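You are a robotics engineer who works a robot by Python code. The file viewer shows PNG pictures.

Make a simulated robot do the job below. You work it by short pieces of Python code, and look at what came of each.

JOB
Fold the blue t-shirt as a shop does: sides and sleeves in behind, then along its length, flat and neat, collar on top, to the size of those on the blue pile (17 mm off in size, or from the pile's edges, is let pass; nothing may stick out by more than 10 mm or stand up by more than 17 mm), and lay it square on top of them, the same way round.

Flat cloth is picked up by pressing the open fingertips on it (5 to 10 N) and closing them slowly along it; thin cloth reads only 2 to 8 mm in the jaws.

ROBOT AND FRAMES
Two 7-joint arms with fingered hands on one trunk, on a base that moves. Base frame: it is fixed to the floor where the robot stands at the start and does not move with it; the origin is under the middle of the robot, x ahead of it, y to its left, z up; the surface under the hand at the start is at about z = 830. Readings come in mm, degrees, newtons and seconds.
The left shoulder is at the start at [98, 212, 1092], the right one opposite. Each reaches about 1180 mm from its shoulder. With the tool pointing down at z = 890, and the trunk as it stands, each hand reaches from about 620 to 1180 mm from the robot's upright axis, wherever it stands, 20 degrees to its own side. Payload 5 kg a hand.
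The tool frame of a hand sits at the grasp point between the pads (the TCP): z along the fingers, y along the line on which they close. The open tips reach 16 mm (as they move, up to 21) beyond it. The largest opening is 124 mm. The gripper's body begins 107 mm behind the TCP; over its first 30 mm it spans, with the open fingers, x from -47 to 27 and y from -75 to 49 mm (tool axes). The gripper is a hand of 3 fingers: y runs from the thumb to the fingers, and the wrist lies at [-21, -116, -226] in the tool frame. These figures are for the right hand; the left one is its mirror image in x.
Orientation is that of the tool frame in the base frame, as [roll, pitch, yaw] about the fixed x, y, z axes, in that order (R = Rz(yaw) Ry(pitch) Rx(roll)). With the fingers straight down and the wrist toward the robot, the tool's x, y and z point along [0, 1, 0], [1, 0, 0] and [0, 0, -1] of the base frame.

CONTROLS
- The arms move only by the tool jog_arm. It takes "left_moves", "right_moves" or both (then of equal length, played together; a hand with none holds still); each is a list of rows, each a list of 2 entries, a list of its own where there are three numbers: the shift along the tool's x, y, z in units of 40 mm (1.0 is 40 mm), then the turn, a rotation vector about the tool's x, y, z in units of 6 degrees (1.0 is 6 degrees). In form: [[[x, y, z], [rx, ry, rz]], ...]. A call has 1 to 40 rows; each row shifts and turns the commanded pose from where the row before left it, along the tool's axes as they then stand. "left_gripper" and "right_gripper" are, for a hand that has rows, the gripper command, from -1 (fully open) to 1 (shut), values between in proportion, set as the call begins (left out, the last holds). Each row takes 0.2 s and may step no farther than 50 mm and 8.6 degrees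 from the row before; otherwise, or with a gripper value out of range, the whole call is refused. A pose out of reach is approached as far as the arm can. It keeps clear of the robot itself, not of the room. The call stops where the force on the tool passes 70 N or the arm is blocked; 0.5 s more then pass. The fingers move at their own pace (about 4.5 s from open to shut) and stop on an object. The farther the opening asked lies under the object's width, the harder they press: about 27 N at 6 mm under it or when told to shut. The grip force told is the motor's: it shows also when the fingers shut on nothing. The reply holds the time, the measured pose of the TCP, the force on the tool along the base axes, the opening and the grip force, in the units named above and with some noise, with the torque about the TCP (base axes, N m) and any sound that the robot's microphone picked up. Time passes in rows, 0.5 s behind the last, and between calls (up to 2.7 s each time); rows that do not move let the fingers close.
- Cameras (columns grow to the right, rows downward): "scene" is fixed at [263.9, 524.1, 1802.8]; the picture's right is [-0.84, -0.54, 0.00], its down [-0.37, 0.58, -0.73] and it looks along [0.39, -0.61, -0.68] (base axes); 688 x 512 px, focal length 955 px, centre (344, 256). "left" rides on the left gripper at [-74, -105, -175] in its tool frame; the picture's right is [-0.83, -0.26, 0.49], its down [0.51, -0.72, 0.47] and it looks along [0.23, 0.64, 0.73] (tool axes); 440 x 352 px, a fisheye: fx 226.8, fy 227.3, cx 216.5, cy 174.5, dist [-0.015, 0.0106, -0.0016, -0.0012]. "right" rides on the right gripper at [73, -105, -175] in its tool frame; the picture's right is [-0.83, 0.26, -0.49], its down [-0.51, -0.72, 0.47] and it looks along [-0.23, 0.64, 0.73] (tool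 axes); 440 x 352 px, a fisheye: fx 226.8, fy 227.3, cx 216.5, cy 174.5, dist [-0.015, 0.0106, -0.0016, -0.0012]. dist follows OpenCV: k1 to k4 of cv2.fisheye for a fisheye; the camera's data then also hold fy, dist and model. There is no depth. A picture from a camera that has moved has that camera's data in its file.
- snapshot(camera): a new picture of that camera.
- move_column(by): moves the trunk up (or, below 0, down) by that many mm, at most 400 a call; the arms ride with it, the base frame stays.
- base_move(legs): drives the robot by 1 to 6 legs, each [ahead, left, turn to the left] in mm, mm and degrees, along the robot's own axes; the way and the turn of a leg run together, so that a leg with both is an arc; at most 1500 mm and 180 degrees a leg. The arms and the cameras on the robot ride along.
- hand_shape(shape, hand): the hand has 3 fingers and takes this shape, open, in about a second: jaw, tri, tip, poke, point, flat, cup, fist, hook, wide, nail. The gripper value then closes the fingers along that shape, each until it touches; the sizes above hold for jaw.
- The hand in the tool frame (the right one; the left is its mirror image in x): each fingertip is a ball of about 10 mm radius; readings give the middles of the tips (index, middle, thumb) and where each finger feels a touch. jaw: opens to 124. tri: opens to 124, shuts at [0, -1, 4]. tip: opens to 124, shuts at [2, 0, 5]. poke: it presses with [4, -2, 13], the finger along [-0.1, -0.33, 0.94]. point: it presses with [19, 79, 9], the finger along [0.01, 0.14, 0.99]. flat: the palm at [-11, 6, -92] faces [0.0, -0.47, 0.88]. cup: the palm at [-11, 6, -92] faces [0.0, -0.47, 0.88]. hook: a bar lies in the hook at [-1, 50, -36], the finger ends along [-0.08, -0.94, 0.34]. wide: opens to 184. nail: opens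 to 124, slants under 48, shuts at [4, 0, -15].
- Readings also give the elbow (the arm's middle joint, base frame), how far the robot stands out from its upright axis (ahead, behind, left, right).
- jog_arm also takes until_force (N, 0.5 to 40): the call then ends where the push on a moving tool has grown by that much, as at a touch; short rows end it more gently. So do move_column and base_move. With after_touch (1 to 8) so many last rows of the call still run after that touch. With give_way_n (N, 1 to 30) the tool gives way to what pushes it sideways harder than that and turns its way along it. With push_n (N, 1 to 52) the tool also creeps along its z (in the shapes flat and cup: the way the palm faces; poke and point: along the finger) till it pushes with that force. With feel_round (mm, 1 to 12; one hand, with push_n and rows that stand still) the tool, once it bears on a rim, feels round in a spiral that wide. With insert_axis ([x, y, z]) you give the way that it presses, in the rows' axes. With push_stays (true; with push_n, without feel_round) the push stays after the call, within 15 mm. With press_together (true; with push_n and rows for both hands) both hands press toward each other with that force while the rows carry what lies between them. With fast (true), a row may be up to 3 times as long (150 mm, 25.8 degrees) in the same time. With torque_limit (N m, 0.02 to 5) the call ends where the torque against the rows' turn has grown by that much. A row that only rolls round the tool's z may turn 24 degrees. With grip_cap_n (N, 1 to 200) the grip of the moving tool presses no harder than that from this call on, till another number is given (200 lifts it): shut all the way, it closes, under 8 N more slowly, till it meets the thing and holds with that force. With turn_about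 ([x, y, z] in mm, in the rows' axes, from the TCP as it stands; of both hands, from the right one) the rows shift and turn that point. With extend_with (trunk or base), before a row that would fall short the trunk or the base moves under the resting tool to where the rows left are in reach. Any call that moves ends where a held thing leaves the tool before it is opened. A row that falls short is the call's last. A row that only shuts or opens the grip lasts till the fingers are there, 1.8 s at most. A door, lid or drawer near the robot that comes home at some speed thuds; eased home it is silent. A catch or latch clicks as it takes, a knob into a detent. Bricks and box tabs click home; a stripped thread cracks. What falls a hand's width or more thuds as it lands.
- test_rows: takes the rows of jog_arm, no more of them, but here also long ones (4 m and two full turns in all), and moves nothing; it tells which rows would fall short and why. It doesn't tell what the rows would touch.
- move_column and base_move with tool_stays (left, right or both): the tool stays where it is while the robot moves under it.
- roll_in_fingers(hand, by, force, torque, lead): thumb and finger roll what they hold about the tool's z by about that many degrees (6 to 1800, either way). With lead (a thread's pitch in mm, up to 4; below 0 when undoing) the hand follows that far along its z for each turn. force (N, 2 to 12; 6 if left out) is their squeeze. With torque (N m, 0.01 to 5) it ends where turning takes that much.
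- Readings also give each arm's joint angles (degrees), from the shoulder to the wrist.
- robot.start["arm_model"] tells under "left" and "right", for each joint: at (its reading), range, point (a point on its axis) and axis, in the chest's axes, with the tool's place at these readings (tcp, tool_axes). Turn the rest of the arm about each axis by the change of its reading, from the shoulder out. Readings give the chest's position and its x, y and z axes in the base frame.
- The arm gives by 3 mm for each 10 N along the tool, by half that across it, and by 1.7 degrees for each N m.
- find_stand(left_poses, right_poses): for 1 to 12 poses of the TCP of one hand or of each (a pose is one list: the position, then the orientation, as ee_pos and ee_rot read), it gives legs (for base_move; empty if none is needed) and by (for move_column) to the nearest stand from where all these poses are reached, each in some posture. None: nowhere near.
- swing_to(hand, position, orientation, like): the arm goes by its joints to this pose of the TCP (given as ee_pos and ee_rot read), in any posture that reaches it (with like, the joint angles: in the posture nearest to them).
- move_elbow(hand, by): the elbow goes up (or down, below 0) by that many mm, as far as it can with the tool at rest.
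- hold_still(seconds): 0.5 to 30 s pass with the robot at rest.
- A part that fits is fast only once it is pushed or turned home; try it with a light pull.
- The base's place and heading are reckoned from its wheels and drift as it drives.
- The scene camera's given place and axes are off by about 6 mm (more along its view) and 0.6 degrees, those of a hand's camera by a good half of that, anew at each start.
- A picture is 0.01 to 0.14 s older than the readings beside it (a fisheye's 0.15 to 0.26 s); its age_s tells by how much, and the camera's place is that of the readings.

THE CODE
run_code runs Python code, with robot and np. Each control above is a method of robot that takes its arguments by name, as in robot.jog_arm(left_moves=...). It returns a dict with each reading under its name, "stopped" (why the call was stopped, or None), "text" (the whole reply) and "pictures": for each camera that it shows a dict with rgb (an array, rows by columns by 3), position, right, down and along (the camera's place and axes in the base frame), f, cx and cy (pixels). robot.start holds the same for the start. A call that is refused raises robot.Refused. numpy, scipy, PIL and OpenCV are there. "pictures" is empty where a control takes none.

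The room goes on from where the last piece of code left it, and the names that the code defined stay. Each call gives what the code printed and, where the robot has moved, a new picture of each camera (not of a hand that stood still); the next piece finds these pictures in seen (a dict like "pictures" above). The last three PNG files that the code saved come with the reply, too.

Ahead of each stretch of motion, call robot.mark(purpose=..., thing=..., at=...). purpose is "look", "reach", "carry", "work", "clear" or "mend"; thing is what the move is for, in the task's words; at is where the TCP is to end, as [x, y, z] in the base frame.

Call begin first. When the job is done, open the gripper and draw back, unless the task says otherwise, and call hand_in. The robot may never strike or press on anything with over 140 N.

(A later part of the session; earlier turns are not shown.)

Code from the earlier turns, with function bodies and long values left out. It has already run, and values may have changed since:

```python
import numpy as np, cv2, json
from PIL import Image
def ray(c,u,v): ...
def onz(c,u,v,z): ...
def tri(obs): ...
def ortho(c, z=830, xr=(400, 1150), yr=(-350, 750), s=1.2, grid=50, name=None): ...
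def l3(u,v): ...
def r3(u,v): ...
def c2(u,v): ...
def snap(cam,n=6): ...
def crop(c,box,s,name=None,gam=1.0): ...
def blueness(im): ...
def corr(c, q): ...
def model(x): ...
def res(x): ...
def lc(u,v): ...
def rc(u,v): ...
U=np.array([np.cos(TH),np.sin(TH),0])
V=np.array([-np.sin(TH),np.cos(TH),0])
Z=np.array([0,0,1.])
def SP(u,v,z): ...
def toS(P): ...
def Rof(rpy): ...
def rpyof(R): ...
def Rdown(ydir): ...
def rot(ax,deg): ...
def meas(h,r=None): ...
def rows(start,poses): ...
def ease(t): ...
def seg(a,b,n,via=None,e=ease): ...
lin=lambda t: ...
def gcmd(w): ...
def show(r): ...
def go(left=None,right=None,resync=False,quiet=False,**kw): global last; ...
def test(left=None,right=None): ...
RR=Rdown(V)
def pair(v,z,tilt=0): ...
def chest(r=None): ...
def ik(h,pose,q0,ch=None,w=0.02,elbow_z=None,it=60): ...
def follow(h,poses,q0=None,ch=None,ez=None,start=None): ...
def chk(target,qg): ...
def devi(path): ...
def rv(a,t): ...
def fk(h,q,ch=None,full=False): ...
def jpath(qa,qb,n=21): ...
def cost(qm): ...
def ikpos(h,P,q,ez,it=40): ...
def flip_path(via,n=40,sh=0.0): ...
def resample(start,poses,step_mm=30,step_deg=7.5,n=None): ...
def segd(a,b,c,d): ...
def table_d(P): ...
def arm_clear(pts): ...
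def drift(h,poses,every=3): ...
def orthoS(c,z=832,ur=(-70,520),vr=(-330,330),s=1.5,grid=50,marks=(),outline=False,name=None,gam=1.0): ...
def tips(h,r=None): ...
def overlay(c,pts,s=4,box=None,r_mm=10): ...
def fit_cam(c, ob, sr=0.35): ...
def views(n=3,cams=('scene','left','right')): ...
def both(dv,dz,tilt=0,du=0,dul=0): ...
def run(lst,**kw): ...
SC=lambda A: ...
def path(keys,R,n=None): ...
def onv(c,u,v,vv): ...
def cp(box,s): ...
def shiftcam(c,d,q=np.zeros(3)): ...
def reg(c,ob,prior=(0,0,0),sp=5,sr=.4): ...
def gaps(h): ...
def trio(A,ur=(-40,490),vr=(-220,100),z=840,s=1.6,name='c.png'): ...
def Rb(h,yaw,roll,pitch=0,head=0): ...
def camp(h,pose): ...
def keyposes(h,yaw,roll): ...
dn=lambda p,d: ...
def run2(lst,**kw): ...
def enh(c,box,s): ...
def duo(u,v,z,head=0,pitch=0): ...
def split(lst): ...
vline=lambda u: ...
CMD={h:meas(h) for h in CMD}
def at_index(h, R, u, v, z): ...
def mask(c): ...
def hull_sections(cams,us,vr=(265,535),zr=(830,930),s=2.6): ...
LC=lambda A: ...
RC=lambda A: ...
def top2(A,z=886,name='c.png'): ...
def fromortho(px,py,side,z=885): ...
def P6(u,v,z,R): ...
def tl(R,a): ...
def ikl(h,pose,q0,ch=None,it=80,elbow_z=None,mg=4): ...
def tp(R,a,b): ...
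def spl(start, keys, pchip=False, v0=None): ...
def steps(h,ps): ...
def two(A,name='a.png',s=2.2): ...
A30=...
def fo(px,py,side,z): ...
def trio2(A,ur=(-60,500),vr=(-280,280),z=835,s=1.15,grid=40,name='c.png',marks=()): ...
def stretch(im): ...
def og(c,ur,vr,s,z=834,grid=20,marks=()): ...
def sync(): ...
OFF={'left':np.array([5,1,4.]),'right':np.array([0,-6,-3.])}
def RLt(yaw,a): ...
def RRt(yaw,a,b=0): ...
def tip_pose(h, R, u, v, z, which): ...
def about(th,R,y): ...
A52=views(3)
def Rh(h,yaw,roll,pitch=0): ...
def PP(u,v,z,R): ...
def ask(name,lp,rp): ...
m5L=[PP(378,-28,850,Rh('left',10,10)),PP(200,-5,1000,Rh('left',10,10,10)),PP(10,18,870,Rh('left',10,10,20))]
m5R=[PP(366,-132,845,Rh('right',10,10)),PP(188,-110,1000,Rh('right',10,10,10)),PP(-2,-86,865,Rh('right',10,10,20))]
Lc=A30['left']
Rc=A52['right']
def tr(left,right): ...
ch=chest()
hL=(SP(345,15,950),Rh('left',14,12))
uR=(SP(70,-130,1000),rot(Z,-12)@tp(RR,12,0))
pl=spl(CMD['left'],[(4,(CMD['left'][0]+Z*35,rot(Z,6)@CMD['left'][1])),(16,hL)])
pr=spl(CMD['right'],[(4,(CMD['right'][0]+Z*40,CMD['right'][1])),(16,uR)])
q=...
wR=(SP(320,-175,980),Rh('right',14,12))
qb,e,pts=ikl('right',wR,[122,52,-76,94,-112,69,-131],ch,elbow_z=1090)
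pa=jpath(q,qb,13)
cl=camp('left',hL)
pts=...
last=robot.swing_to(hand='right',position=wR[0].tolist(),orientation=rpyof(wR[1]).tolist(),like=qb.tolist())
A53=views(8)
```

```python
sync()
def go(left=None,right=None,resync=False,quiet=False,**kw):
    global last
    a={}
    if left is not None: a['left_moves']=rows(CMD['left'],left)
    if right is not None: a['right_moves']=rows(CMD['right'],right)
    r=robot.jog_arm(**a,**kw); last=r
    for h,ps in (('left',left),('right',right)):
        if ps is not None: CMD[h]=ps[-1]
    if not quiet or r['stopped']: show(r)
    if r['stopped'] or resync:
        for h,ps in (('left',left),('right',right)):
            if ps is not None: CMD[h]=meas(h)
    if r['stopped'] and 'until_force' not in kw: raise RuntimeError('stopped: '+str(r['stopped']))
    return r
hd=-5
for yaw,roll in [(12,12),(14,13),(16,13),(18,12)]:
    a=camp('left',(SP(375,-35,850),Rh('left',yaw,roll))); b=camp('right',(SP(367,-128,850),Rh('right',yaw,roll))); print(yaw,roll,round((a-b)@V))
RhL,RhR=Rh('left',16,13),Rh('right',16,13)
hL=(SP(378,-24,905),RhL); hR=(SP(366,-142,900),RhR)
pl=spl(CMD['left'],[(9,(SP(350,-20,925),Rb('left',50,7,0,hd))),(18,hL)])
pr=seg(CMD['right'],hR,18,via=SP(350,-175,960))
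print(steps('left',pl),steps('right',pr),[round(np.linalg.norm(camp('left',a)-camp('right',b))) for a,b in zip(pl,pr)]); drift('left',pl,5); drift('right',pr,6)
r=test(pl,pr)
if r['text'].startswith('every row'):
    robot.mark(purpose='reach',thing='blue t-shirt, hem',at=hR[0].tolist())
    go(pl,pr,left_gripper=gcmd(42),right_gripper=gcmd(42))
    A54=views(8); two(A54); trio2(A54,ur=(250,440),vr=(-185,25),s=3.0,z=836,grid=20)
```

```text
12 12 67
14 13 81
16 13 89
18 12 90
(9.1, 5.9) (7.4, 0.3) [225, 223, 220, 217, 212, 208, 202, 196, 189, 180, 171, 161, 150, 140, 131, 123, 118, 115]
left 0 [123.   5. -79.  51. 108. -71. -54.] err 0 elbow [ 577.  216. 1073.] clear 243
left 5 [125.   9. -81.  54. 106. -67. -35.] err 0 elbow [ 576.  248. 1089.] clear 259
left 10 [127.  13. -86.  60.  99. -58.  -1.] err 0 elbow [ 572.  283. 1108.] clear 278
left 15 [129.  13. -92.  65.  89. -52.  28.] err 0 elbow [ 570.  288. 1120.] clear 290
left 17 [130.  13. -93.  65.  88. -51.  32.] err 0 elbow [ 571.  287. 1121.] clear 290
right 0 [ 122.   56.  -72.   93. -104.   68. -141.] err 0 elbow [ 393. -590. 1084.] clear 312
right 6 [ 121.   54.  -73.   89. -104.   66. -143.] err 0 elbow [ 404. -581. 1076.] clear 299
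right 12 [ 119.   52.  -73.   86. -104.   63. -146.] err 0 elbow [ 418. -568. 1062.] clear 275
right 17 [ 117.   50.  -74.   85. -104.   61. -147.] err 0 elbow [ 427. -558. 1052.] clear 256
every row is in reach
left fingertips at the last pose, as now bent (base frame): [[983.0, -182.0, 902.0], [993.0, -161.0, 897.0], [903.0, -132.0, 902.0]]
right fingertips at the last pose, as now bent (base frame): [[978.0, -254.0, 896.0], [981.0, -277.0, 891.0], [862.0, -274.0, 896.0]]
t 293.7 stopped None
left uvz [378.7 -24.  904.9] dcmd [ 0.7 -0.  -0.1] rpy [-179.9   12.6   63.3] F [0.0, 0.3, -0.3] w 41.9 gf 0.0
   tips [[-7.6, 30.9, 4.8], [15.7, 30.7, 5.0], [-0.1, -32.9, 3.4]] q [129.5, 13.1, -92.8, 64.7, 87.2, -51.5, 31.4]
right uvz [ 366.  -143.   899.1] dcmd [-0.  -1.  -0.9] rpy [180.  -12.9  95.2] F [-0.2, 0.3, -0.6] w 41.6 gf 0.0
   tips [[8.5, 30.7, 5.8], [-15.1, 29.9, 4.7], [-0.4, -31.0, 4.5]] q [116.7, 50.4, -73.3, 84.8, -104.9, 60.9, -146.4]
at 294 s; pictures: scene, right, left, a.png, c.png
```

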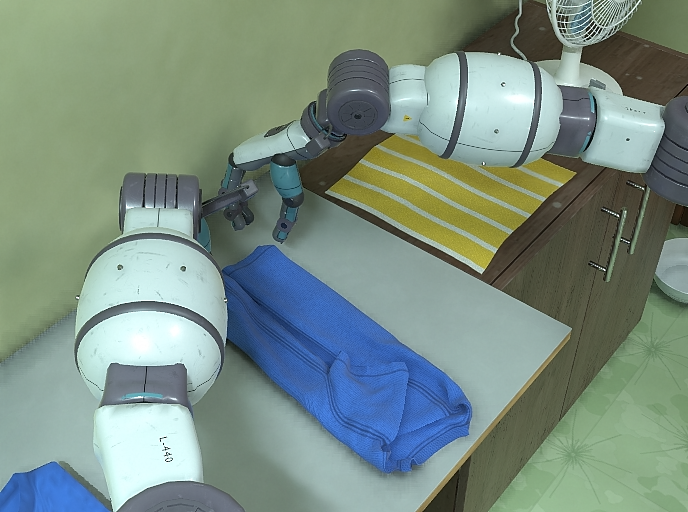

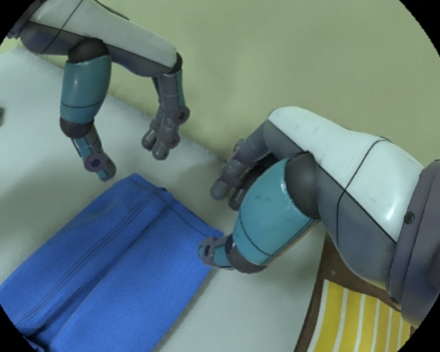

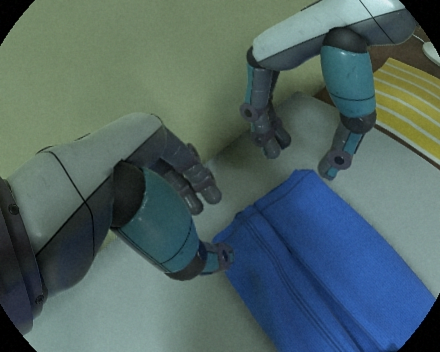

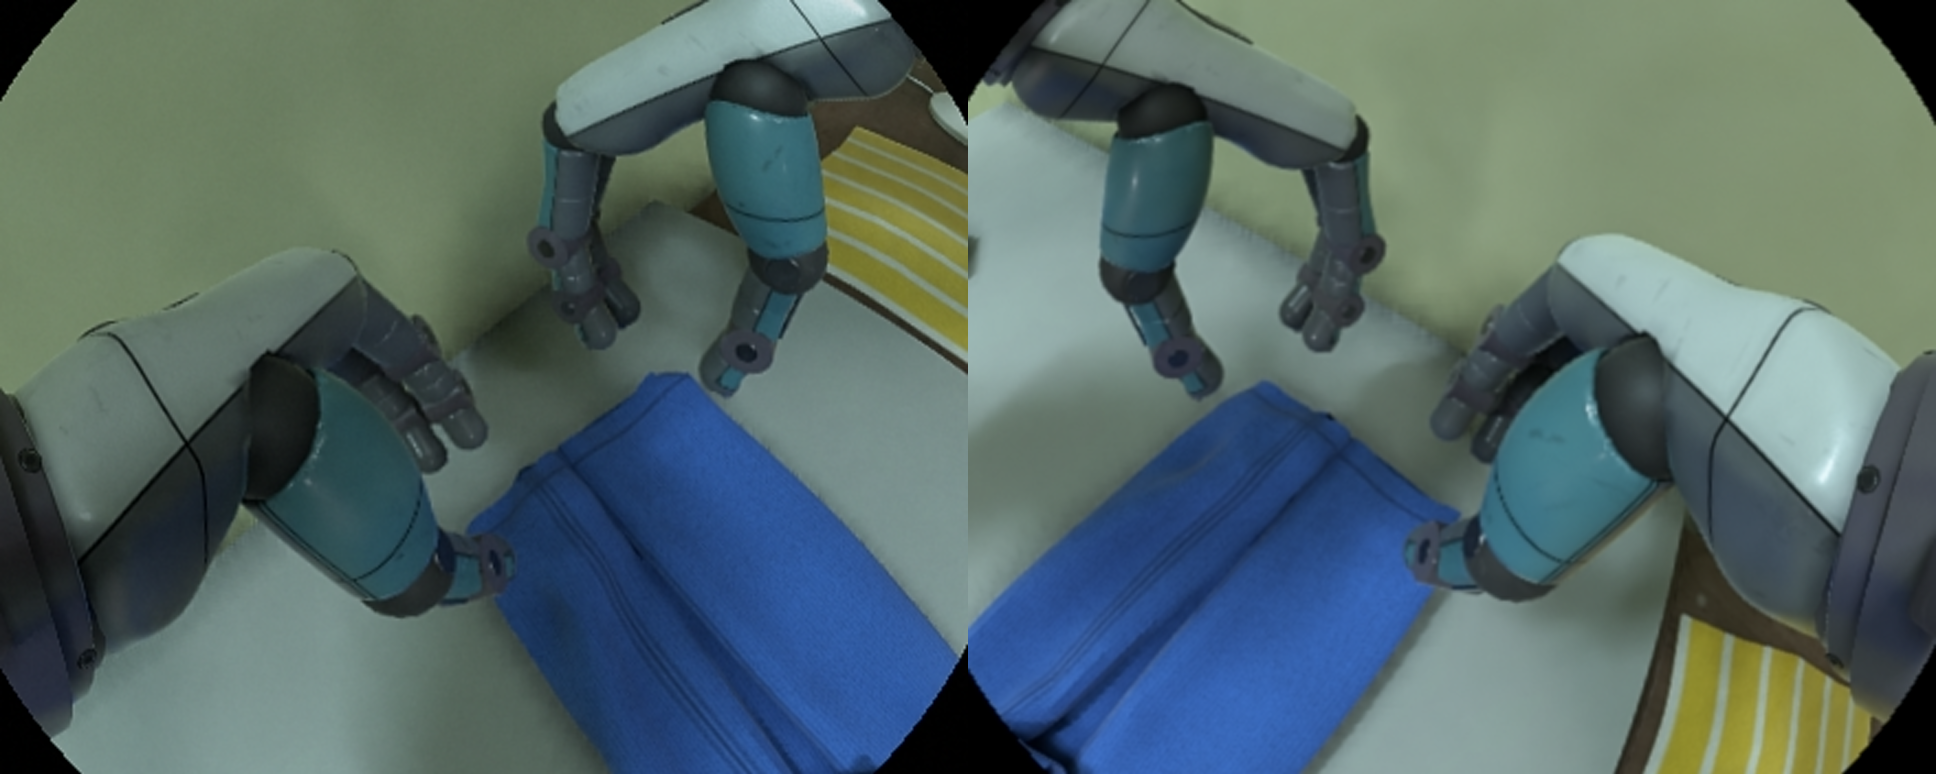

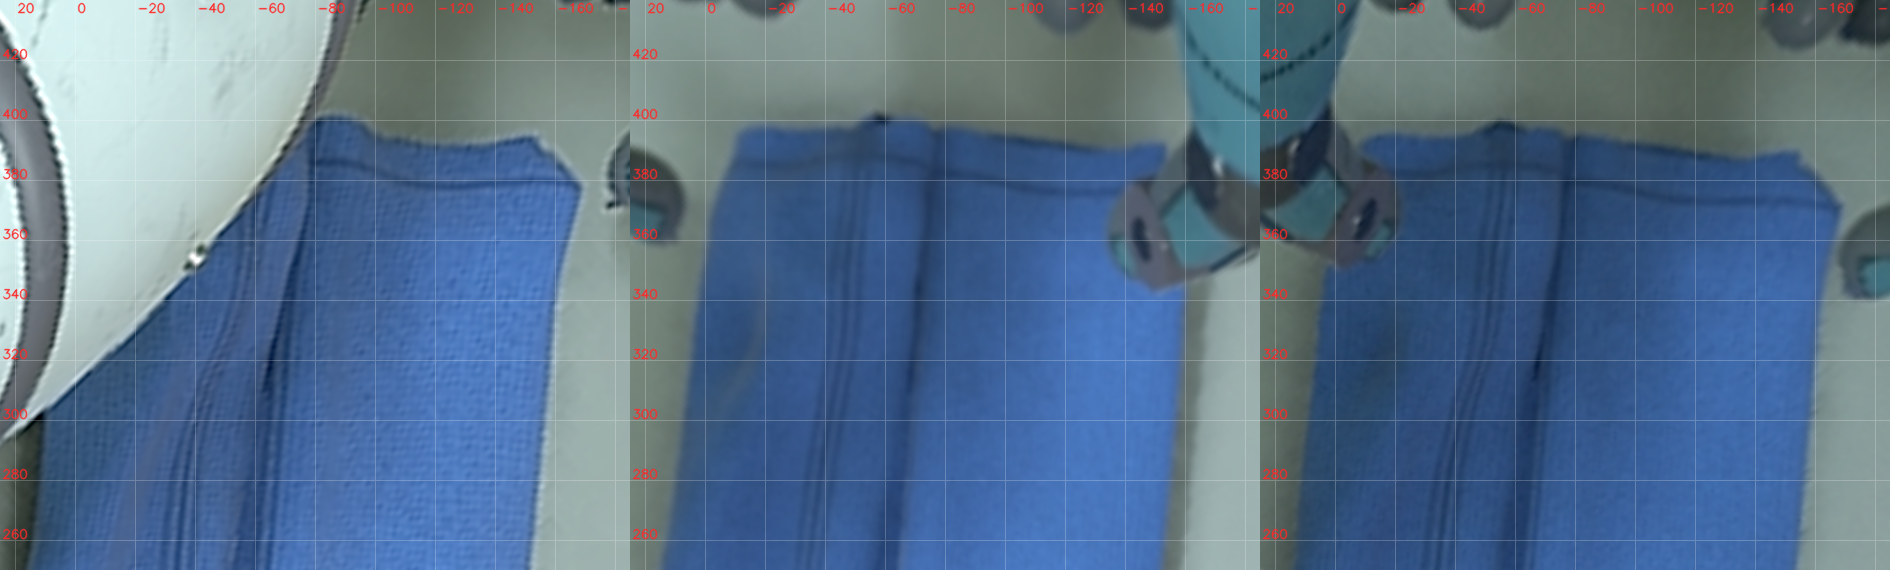

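```python
sync()
RhL,RhR=Rh('left',13,12),Rh('right',13,12)
pL=SP(368,-35,853); pR=SP(358,-137,846)
print('cam gap',round((camp('left',(pL,RhL))-camp('right',(pR,RhR)))@V))
pl=seg(CMD['left'],(pL+Z*6,RhL),8); pr=seg(CMD['right'],(pR+Z*6,RhR),8)
r=test(pl,pr)
if r['text'].startswith('every row'):
    robot.mark(purpose='reach',thing='blue t-shirt, hem',at=pR.tolist())
    go(pl,pr,left_gripper=gcmd(54),right_gripper=gcmd(54),quiet=True)
    go([CMD['left']]*6,[CMD['right']]*6,push_n=9,resync=True)
    print([toS(t) for t in tips('left')],[toS(t) for t in tips('right')])
    A55=views(3,('left','right')); two(A55)
```

```text
cam gap 80
every row is in reach
left fingertips at the last pose, as now bent (base frame): [[959.0, -183.0, 856.0], [967.0, -162.0, 851.0], [904.0, -151.0, 857.0]]
right fingertips at the last pose, as now bent (base frame): [[943.0, -252.0, 849.0], [944.0, -275.0, 844.0], [882.0, -263.0, 848.0]]
t 297.5 stopped None
left uvz [366.4 -37.9 851.9] dcmd [-1.9 -2.8 -7.1] rpy [179.9  12.3  66.4] F [1.8, 0.4, 9.6] w 53.4 gf 0.0
   tips [[-9.1, 37.0, 4.6], [16.0, 36.9, 5.0], [0.1, -37.3, 4.0]] q [127.3, 12.8, -96.1, 67.9, 80.6, -48.3, 40.8]
right uvz [ 357.5 -133.8  842.6] dcmd [-0.2  3.3 -9.4] rpy [179.7 -11.8  92.9] F [0.9, -0.4, 8.6] w 54.7 gf 0.1
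   tips [[8.9, 37.0, 4.9], [-15.9, 36.0, 4.7], [0.5, -38.5, 3.6]] q [112.8, 50.5, -74.9, 87.3, -111.3, 57.8, -140.2]
[array([398.5, -58.7, 849.4]), array([406. , -35.5, 843.7]), array([330.7, -27.1, 847.9])] [array([ 392.7, -118.7,  839.8]), array([ 395.3, -142.9,  834.9]), array([ 319.3, -138.2,  839. ])]
at 297 s; pictures: scene, right, left, a.png
```

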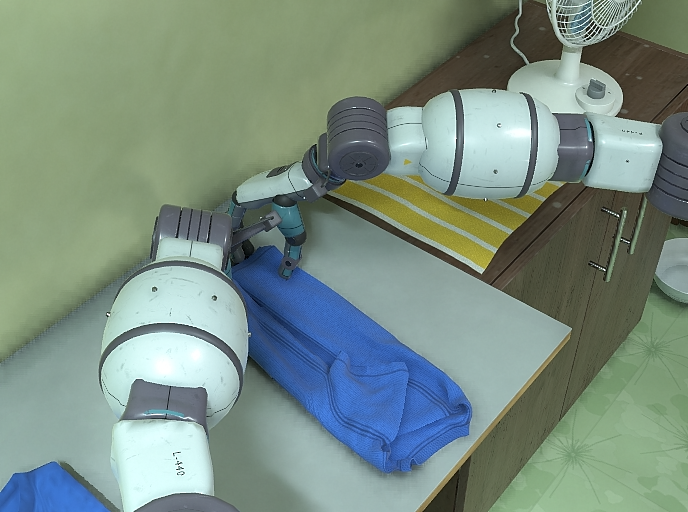

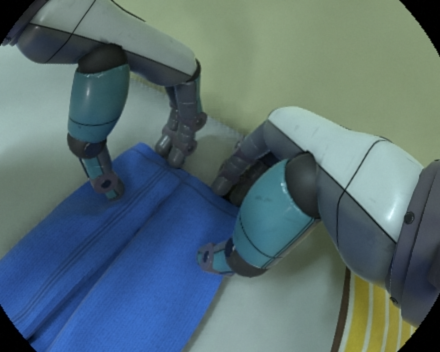

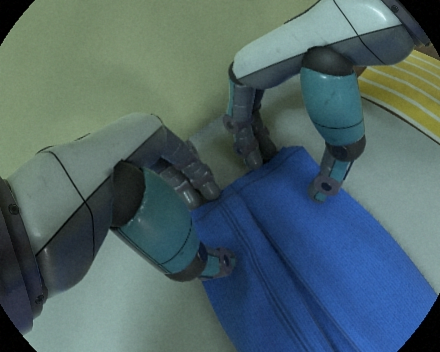

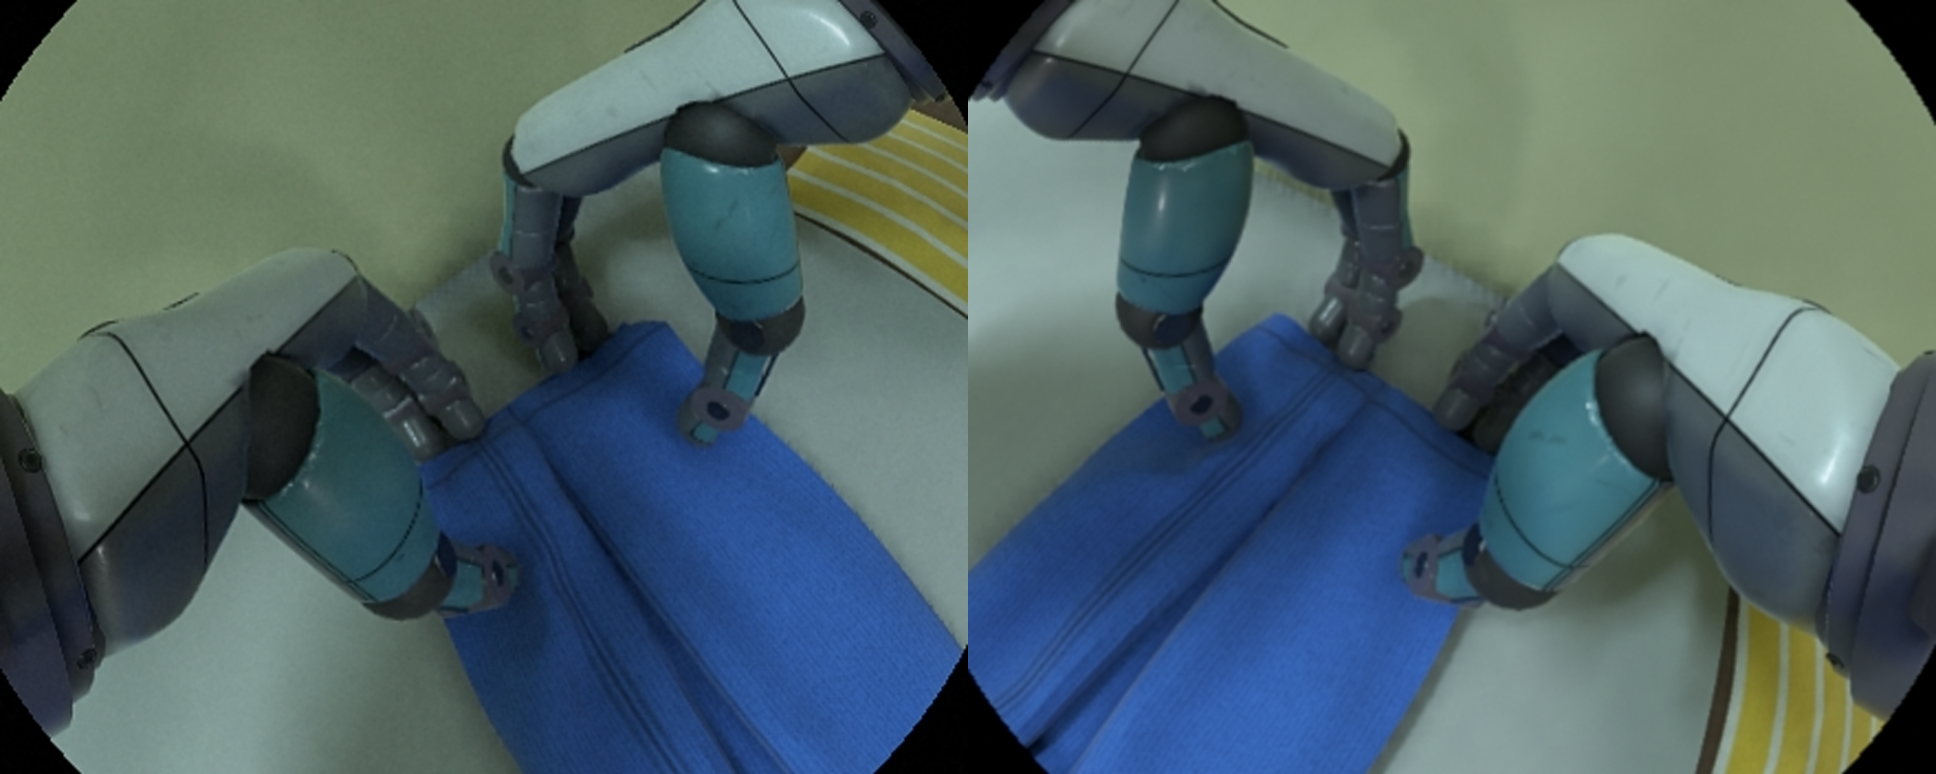

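```python
CMD['left']=(CMD['left'][0],RhL); CMD['right']=(CMD['right'][0],RhR)
robot.mark(purpose='work',thing='blue t-shirt: pinch the hem',at=(CMD['right'][0]-RhR[:,1]*22).tolist())
pl=seg(CMD['left'],(CMD['left'][0]-RhL[:,1]*22,RhL),10,e=lin); pr=seg(CMD['right'],(CMD['right'][0]-RhR[:,1]*22,RhR),10,e=lin)
go(pl+[pl[-1]]*4,pr+[pr[-1]]*4,left_gripper=1.0,right_gripper=1.0,push_n=9,resync=True); print(gaps('left'),gaps('right'))
CMD['left']=(CMD['left'][0],RhL); CMD['right']=(CMD['right'][0],RhR)
ax=rot(Z,-6.5)@U; d=-ax*28+Z*50
go(seg(CMD['left'],(CMD['left'][0]+d,RhL),6),seg(CMD['right'],(CMD['right'][0]+d,RhR),6)); print(gaps('left'),gaps('right'))
A56=views(5); two(A56); Image.fromarray(crop(A56['scene'],(180,200,490,490),3.5,gam=.85)).save('b.png')
```

```text
t 300.8 stopped None
left uvz [345.3 -32.3 851.4] dcmd [-0.2 -1.1 -0.5] rpy [179.8  12.5  66.5] F [1.0, -1.3, 8.7] w 0.0 gf 27.2
   tips [[-8.7, 3.1, 5.0], [14.4, 5.2, 5.3], [-0.3, -15.6, 4.0]] q [127.6, 15.4, -96.3, 73.3, 78.2, -48.5, 44.7]
right uvz [ 336.  -135.7  843.3] dcmd [0.4 1.1 0.7] rpy [179.8 -11.9  92.9] F [2.2, 2.3, 8.7] w 0.0 gf 27.5
   tips [[8.6, 4.3, 5.3], [-16.2, 7.1, 4.7], [1.6, -18.3, 4.9]] q [112.3, 52.7, -74.6, 91.4, -112.0, 58.2, -138.2]
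[20.5 25.5] [23.7 31. ]
t 302.6 stopped None
left uvz [317.9 -28.4 895.2] dcmd [ 0.5  0.6 -6.2] rpy [179.9  12.3  66.5] F [0.0, -0.7, -0.5] w 0.0 gf 12.4
   tips [[-9.3, 4.5, 4.7], [15.9, 5.1, 5.0], [-0.3, -15.6, 4.0]] q [130.8, 18.2, -95.6, 79.7, 78.1, -51.5, 48.3]
right uvz [ 307.  -133.5  886.2] dcmd [-1.2 -0.9 -7.1] rpy [-179.8  -12.1   92.6] F [0.1, 0.9, -0.5] w 0.0 gf 12.1
   tips [[8.6, 4.3, 5.3], [-14.7, 6.5, 4.8], [0.3, -16.8, 5.2]] q [114.4, 55.1, -73.2, 96.8, -110.9, 62.6, -135.6]
[22.  26.3] [22.7 27.7]
at 303 s; pictures: scene, right, left, a.png, b.png
```

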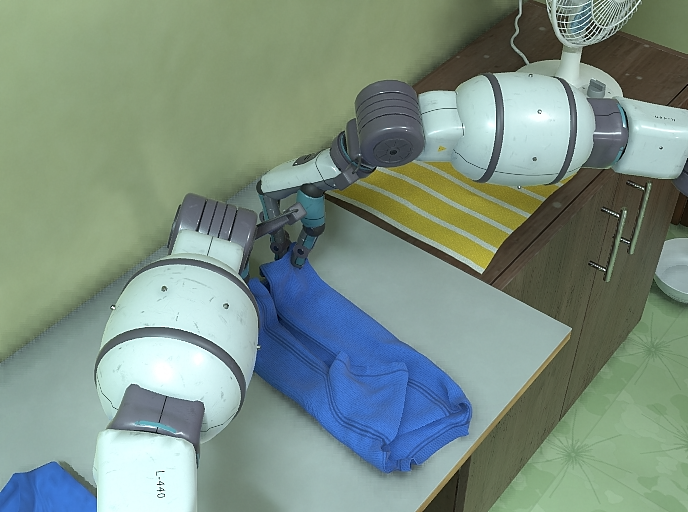

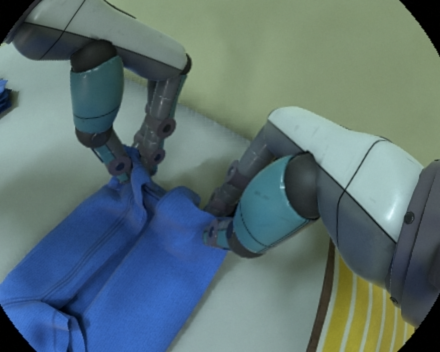

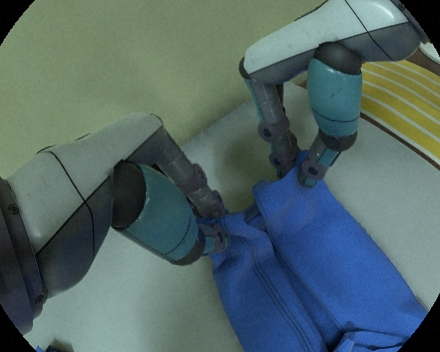

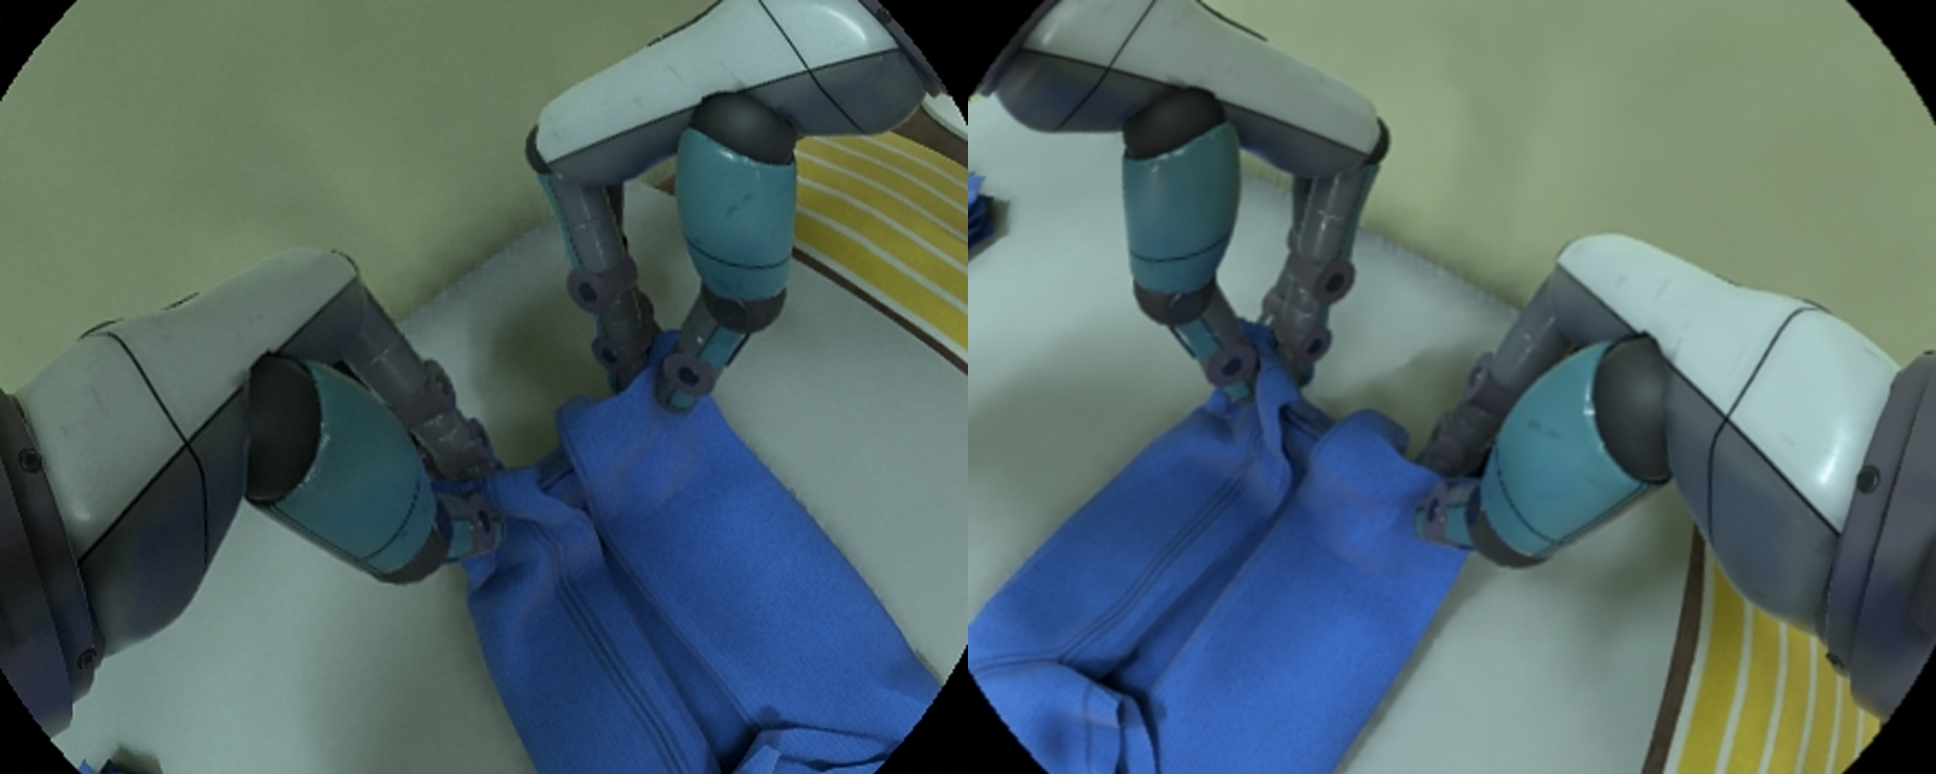

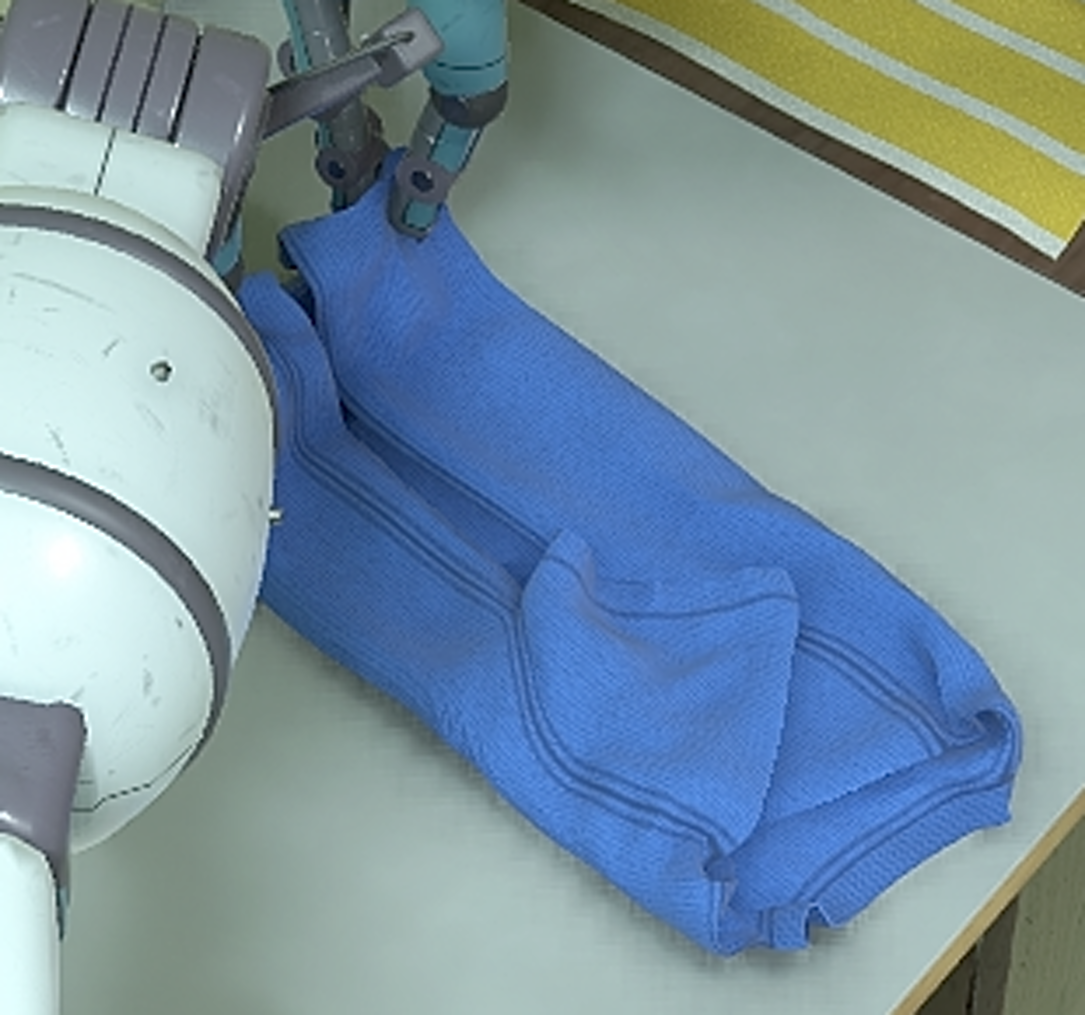

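```python
sync()
hd=-7.5; ax=rot(Z,hd)@U; ay=rot(Z,hd)@V
sc0=SP(-27,-19,0)     # collar scoop on the strip's axis (true)
def pair(s,z,half,yaw,roll,pitch,dv=0):
    out=[]
    for h,sg in (('left',1),('right',-1)):
        p=sc0+ax*s+ay*(sg*half+dv)+Z*z+OFF[h][0]*U+OFF[h][1]*V+OFF[h][2]*Z
        out.append((p,Rh(h,yaw,roll,pitch)))
    return out
for h in ('left','right'):
    p=CMD[h][0]-OFF[h][0]*U-OFF[h][1]*V-OFF[h][2]*Z-sc0; print(h,round(p@ax),round(p@ay),round(p[2]))
k1=pair(292,955,50,13,12,2,-12); k2=pair(212,998,50,12,12,6,-6)
pl=spl(CMD['left'],[(6,k1[0]),(13,k2[0])]); pr=spl(CMD['right'],[(6,k1[1]),(13,k2[1])])
print(steps('left',pl),steps('right',pr),[round((camp('left',a)-camp('right',b))@ay) for a,b in zip(pl,pr)])
r=test(pl,pr)
if r['text'].startswith('every row'):
    robot.mark(purpose='work',thing='blue t-shirt: fold it along its length',at=k2[1][0].tolist())
    go(pl,pr); print(gaps('left'),gaps('right'))
    last=robot.move_column(by=150,tool_stays='both'); show(last); print(gaps('left'),gaps('right'),last['chest position'],last['chest axes'],last['left_elbow'],last['right_elbow'])
    A57=views(4); two(A57)
```

```text
left 338 34 891
right 345 -64 889
(19.1, 0.8) (20.1, 0.8) [85, 85, 86, 86, 86, 86, 85, 85, 84, 83, 82, 82, 82]
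every row is in reach
left fingertips at the last pose, as now bent (base frame): [[764.0, -123.0, 1000.0], [776.0, -101.0, 995.0], [750.0, -106.0, 997.0]]
right fingertips at the last pose, as now bent (base frame): [[741.0, -208.0, 992.0], [744.0, -231.0, 988.0], [720.0, -215.0, 989.0]]
t 305.7 stopped None
left uvz [ 194.4   -2.2 1002.4] dcmd [ 0.5 -0.2  0.4] rpy [174.2  10.9  63.6] F [-0.3, -0.8, -0.3] w 0.0 gf 12.2
   tips [[-7.6, 4.0, 5.2], [15.0, 4.3, 5.3], [2.0, -15.2, 4.3]] q [140.2, 29.9, -93.4, 105.0, 73.1, -56.7, 61.6]
right uvz [ 176.4 -107.8  995.2] dcmd [0.6 0.4 0.2] rpy [174.2 -10.7  89.9] F [-0.2, 1.6, -0.6] w 0.0 gf 13.0
   tips [[9.9, 4.5, 5.9], [-15.5, 7.4, 5.6], [1.3, -15.3, 4.3]] q [121.4, 62.9, -70.1, 121.1, -115.4, 74.3, -116.6]
[21.5 23.5] [21.6 28.3]
t 308.8 stopped None
left uvz [ 194.5   -1.6 1001.5] dcmd [ 0.6  0.4 -0.5] rpy [174.3  10.7  63.7] F [-0.1, -1.0, -0.5] w 0.0 gf 12.1
   tips [[-9.6, 5.1, 4.8], [15.0, 4.3, 5.3], [0.3, -15.5, 4.6]] q [123.3, 28.6, -101.4, 102.6, 60.5, -47.6, 66.4]
right uvz [ 176.6 -108.4  994.3] dcmd [ 0.7 -0.3 -0.7] rpy [174.3 -10.7  90. ] F [-0.2, 1.6, -0.3] w 0.0 gf 12.7
   tips [[7.3, 4.5, 4.7], [-16.2, 4.9, 4.5], [-0.9, -15.8, 6.1]] q [104.3, 62.6, -79.4, 118.7, -128.8, 61.9, -112.3]
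[22.9 24.7] [21.9 25.8] [54.6, -0.2, 1247.1] [[0.8886, 0.0001, -0.4587], [0.0, 1.0, 0.0001], [0.4587, -0.0001, 0.8886]] [507.1, 410.0, 1277.1] [318.9, -620.1, 1187.8]
at 309 s; pictures: scene, right, left, a.png
```

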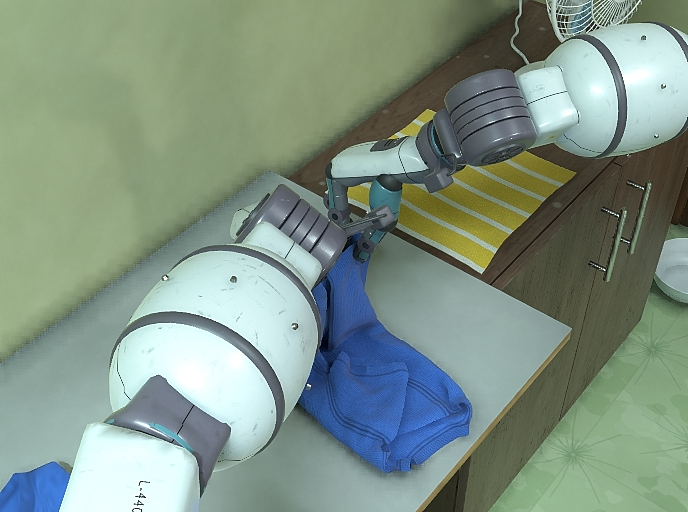

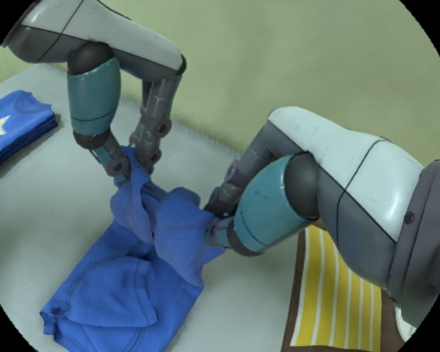

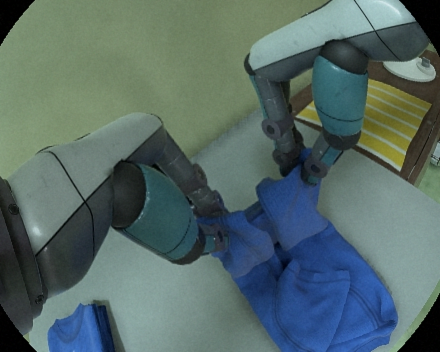

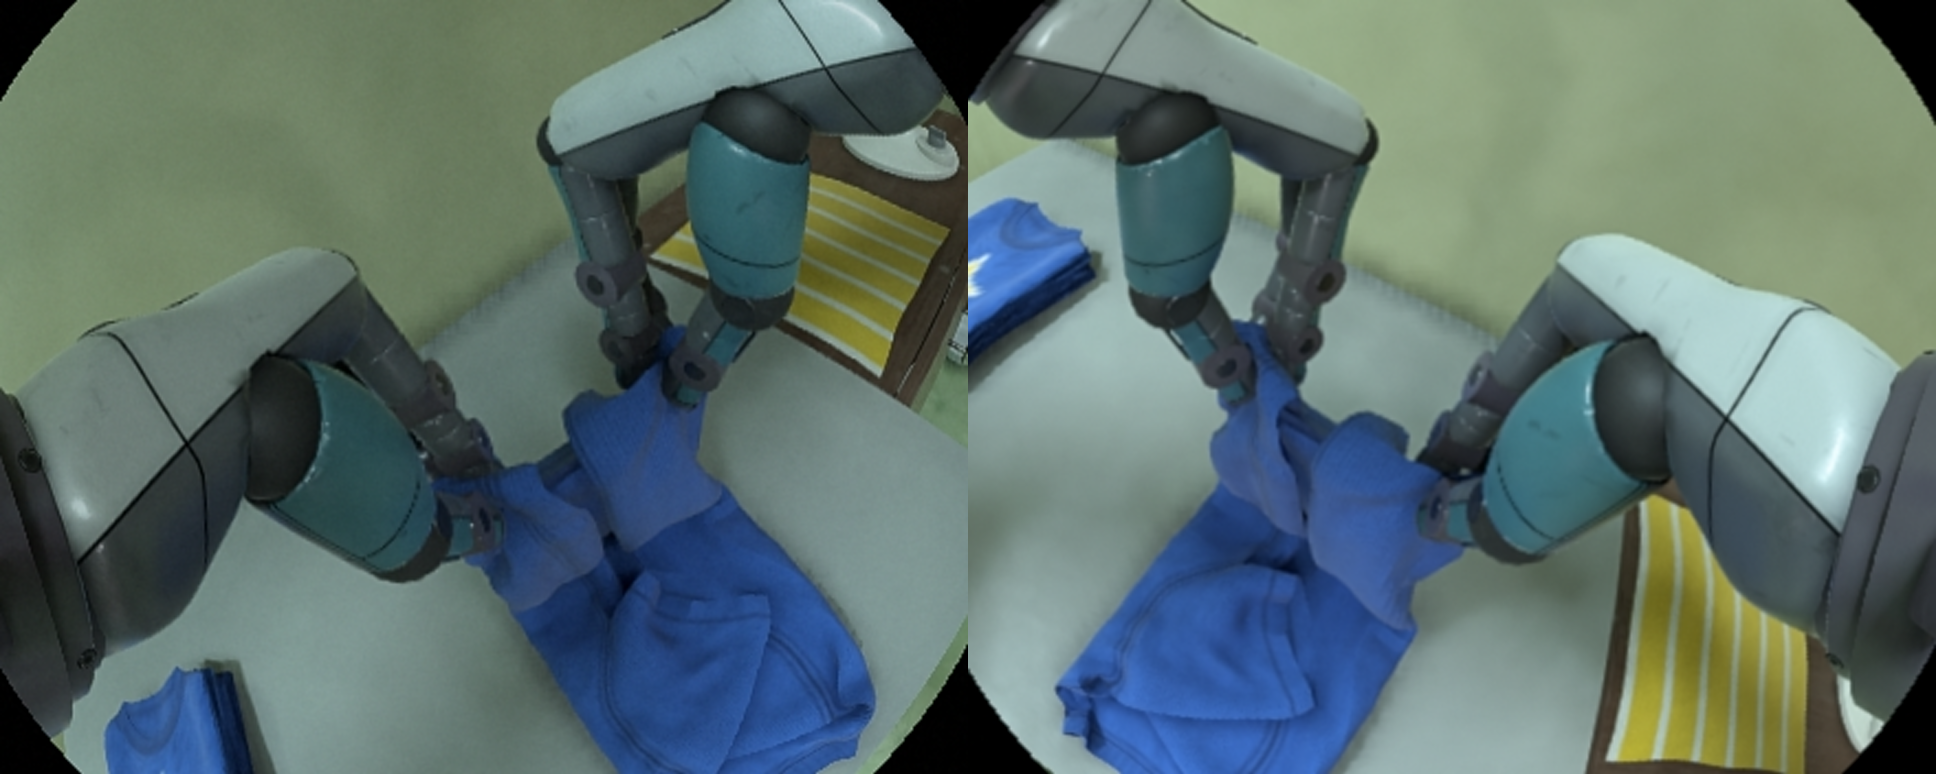

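```python
sync()
k1=pair(135,968,50,13,11,10,-6); k2=pair(82,912,50,14,11,16,-6); k3=pair(60,876,50,14,11,20,-6)
pl=spl(CMD['left'],[(6,k1[0]),(11,k2[0]),(16,k3[0])]); pr=spl(CMD['right'],[(6,k1[1]),(11,k2[1]),(16,k3[1])])
print(steps('left',pl),steps('right',pr),[round((camp('left',a)-camp('right',b))@ay) for a,b in zip(pl,pr)]); drift('left',pl,5); drift('right',pr,5)
r=test(pl,pr)
if r['text'].startswith('every row'):
    robot.mark(purpose='work',thing='blue t-shirt: fold it along its length',at=k3[1][0].tolist())
    go(pl,pr); print(gaps('left'),gaps('right'))
    A58=views(6); two(A58); trio2(A58,ur=(-70,240),vr=(-170,90),s=2.4,z=845,grid=20)
```

```text
(18.8, 1.2) (18.9, 1.2) [82, 81, 81, 80, 79, 79, 80, 81, 81, 82, 83, 84, 84, 83, 83, 83]
left 0 [ 123.   29. -101.  103.   60.  -48.   67.] err 0 elbow [ 506.  412. 1276.] clear 376
left 5 [ 120.   34. -102.  117.   44.  -52.   78.] err 0 elbow [ 490.  448. 1252.] clear 339
left 10 [ 112.   37. -104.  125.   24.  -56.   86.] err 0 elbow [ 473.  471. 1193.] clear 269
left 15 [ 106.   38. -105.  127.   12.  -58.   89.] err 0 elbow [ 462.  478. 1152.] clear 228
right 0 [ 104.   63.  -79.  119. -129.   62. -112.] err 0 elbow [ 317. -621. 1187.] clear 365
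right 5 [ 100.   67.  -81.  131. -142.   64. -103.] err 0 elbow [ 286. -637. 1176.] clear 332
right 10 [  91.   68.  -85.  138. -162.   65.  -94.] err 0 elbow [ 264. -643. 1148.] clear 269
right 15 [  85.   68.  -88.  140. -176.   66.  -89.] err 0 elbow [ 255. -641. 1125.] clear 235
right hand would fall short: row 12, 13, 14, 15 (row 12: joint 5 at its end (1 is at the shoulder); short by 4.0 mm and 0.0 degrees; another posture of the arm reaches the last pose; with extend_with the robot looks for a place from which the rows are in reach)
left fingertips at the last pose, as now bent (base frame): [[617.0, -90.0, 879.0], [628.0, -68.0, 876.0], [604.0, -72.0, 872.0]]
right fingertips at the last pose, as now bent (base frame): [[594.0, -173.0, 871.0], [596.0, -197.0, 869.0], [575.0, -183.0, 863.0]]
at 309 s; pictures: scene
```

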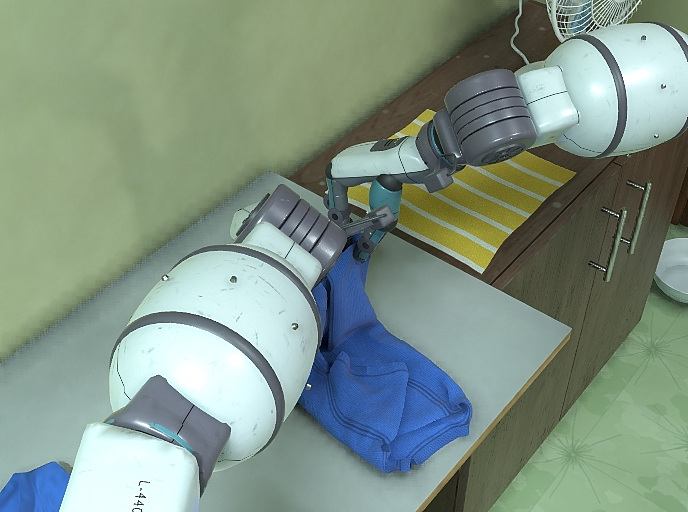

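```python
ch=chest(); q0=np.array(last['right_joint angles'])
for pitch in (0,6,12,20):
    for ez in (1250,1150,1050,950):
        k=pair(60,876,50,14,11,pitch,-6)
        q,e,pts=ikl('right',k[1],q0,ch,elbow_z=ez,mg=0); print(pitch,ez,q.round(0),'err %.0f'%e,pts[3].round(0),'clear %.0f'%arm_clear(pts))
# other wrist branch, for later
qa=q0.copy(); qa[4]+=180; qa[5]*=-1; qa[6]+=180
for nm,ps in [('fold end',pair(60,876,50,14,11,20,-6)[1]),('edge',(SP(-80,-90,830),Rb('right',0,17,60,0))),('hang',(SP(100,100,1100),Rb('right',0,17,10,0))),('lay',(SP(294,340,895),Rb('right',0,17,-15,-3)))]:
    for ez in (1200,1050):
        q,e,pts=ikl('right',ps,qa,ch,elbow_z=ez); print(nm,ez,q.round(0),'err %.0f'%e,pts[3].round(0))
```

```text
0 1250 [ 125.   64. -121.  134. -145.   54.  -86.] err 0 [ 311. -628. 1250.] clear 262
0 1150 [  93.   67.  -85.  134. -143.   62. -100.] err 0 [ 273. -639. 1150.] clear 262
0 1050 [  64.   62.  -52.  134. -143.   71. -112.] err 0 [ 238. -621. 1050.] clear 261
0 950 [  46.   51.  -30.  134. -145.   80. -125.] err 0 [ 205. -572.  950.] clear 239
6 1250 [ 125.   64. -125.  136. -156.   56.  -80.] err 0 [ 313. -627. 1250.] clear 254
6 1150 [  93.   68.  -88.  136. -153.   63.  -95.] err 0 [ 269. -640. 1150.] clear 254
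6 1050 [  62.   63.  -53.  136. -152.   69. -109.] err 0 [ 229. -625. 1050.] clear 254
6 950 [  44.   52.  -30.  136. -152.   77. -124.] err 0 [ 191. -577.  950.] clear 242
12 1250 [ 111.   66. -112.  138. -164.   61.  -83.] err 2 [ 293. -636. 1201.] clear 247
12 1150 [  93.   68.  -92.  138. -163.   63.  -91.] err 0 [ 268. -641. 1150.] clear 246
12 1050 [  61.   64.  -55.  138. -161.   68. -106.] err 0 [ 221. -628. 1050.] clear 246
12 950 [  41.   53.  -31.  138. -160.   73. -122.] err 0 [ 176. -581.  950.] clear 242
20 1250 [  30.   45.  -19.  139. -164.   71. -134.] err 30 [ 123. -542.  893.] clear 236
20 1150 [  31.   48.  -21.  139. -164.   69. -131.] err 32 [ 125. -561.  913.] clear 236
20 1050 [  28.   44.  -17.  139. -164.   69. -135.] err 30 [ 112. -538.  889.] clear 234
20 950 [  24.   29.   -8.  139. -164.   74. -152.] err 28 [  82. -443.  817.] clear 228
fold end 1200 [ 112.   65. -118.  140.    2.  -65.  103.] err 0 [ 300. -633. 1200.]
fold end 1050 [ 60.  65. -59. 140.   6. -67.  78.] err 0 [ 213. -630. 1050.]
edge 1200 [  94.   53. -143.  133.  -70. -104.  129.] err 0 [ 343. -580. 1092.]
edge 1050 [  72.   63. -115.  133.  -77.  -88.  124.] err 0 [ 234. -623. 1050.]
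hang 1200 [110.  41. -75. 127.  45. -85.  93.] err 0 [ 453. -502. 1200.]
hang 1050 [ 88.  32. -50. 127.  35. -99.  76.] err 0 [ 450. -441. 1050.]
lay 1200 [113.   2. -99.  58.  75. -59.  78.] err 0 [ 550. -197. 1200.]
lay 1050 [ 92.  -3. -54.  58.  37. -79.  63.] err 0 [ 511. -159. 1050.]
at 309 s; pictures: none, as the robot has not moved
```

```python
k1=pair(135,968,50,13,11,7,-6); k2=pair(84,912,50,14,11,8,-6); k3=pair(62,876,50,14,11,8,-6)
pl=spl(CMD['left'],[(6,k1[0]),(11,k2[0]),(16,k3[0])]); pr=spl(CMD['right'],[(6,k1[1]),(11,k2[1]),(16,k3[1])])
r=test(pl,pr)
if r['text'].startswith('every row'):
    robot.mark(purpose='work',thing='blue t-shirt: fold it along its length',at=k3[1][0].tolist())
    go(pl,pr); print(gaps('left'),gaps('right'))
    A58=views(6); two(A58); trio2(A58,ur=(-70,240),vr=(-170,90),s=2.4,z=845,grid=20)
```

```text
every row is in reach
left fingertips at the last pose, as now bent (base frame): [[619.0, -90.0, 878.0], [629.0, -69.0, 874.0], [604.0, -72.0, 874.0]]
right fingertips at the last pose, as now bent (base frame): [[595.0, -174.0, 870.0], [597.0, -198.0, 867.0], [575.0, -183.0, 866.0]]
t 312.6 stopped None
left uvz [ 45.6  17.3 879.8] dcmd [ 0.4 -0.2 -0.2] rpy [171.9   9.2  61.8] F [-0.1, -1.4, -0.1] w 0.0 gf 11.9
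   tips [[-7.9, 5.1, 5.1], [16.2, 3.9, 4.8], [0.3, -15.5, 4.6]] q [111.4, 36.3, -104.9, 123.5, 31.5, -54.5, 84.1]
right uvz [ 27.9 -88.8 873.1] dcmd [ 0.7 -0.3  0.1] rpy [172.   -8.6  92.1] F [-0.1, 1.2, -0.3] w 0.0 gf 11.7
   tips [[8.9, 5.7, 5.4], [-16.0, 7.1, 6.3], [0.0, -14.9, 5.2]] q [89.9, 67.4, -85.4, 136.7, -155.8, 63.9, -95.5]
[22.2 25.1] [22.4 27.2]
at 313 s; pictures: scene, right, left, a.png, c.png
```

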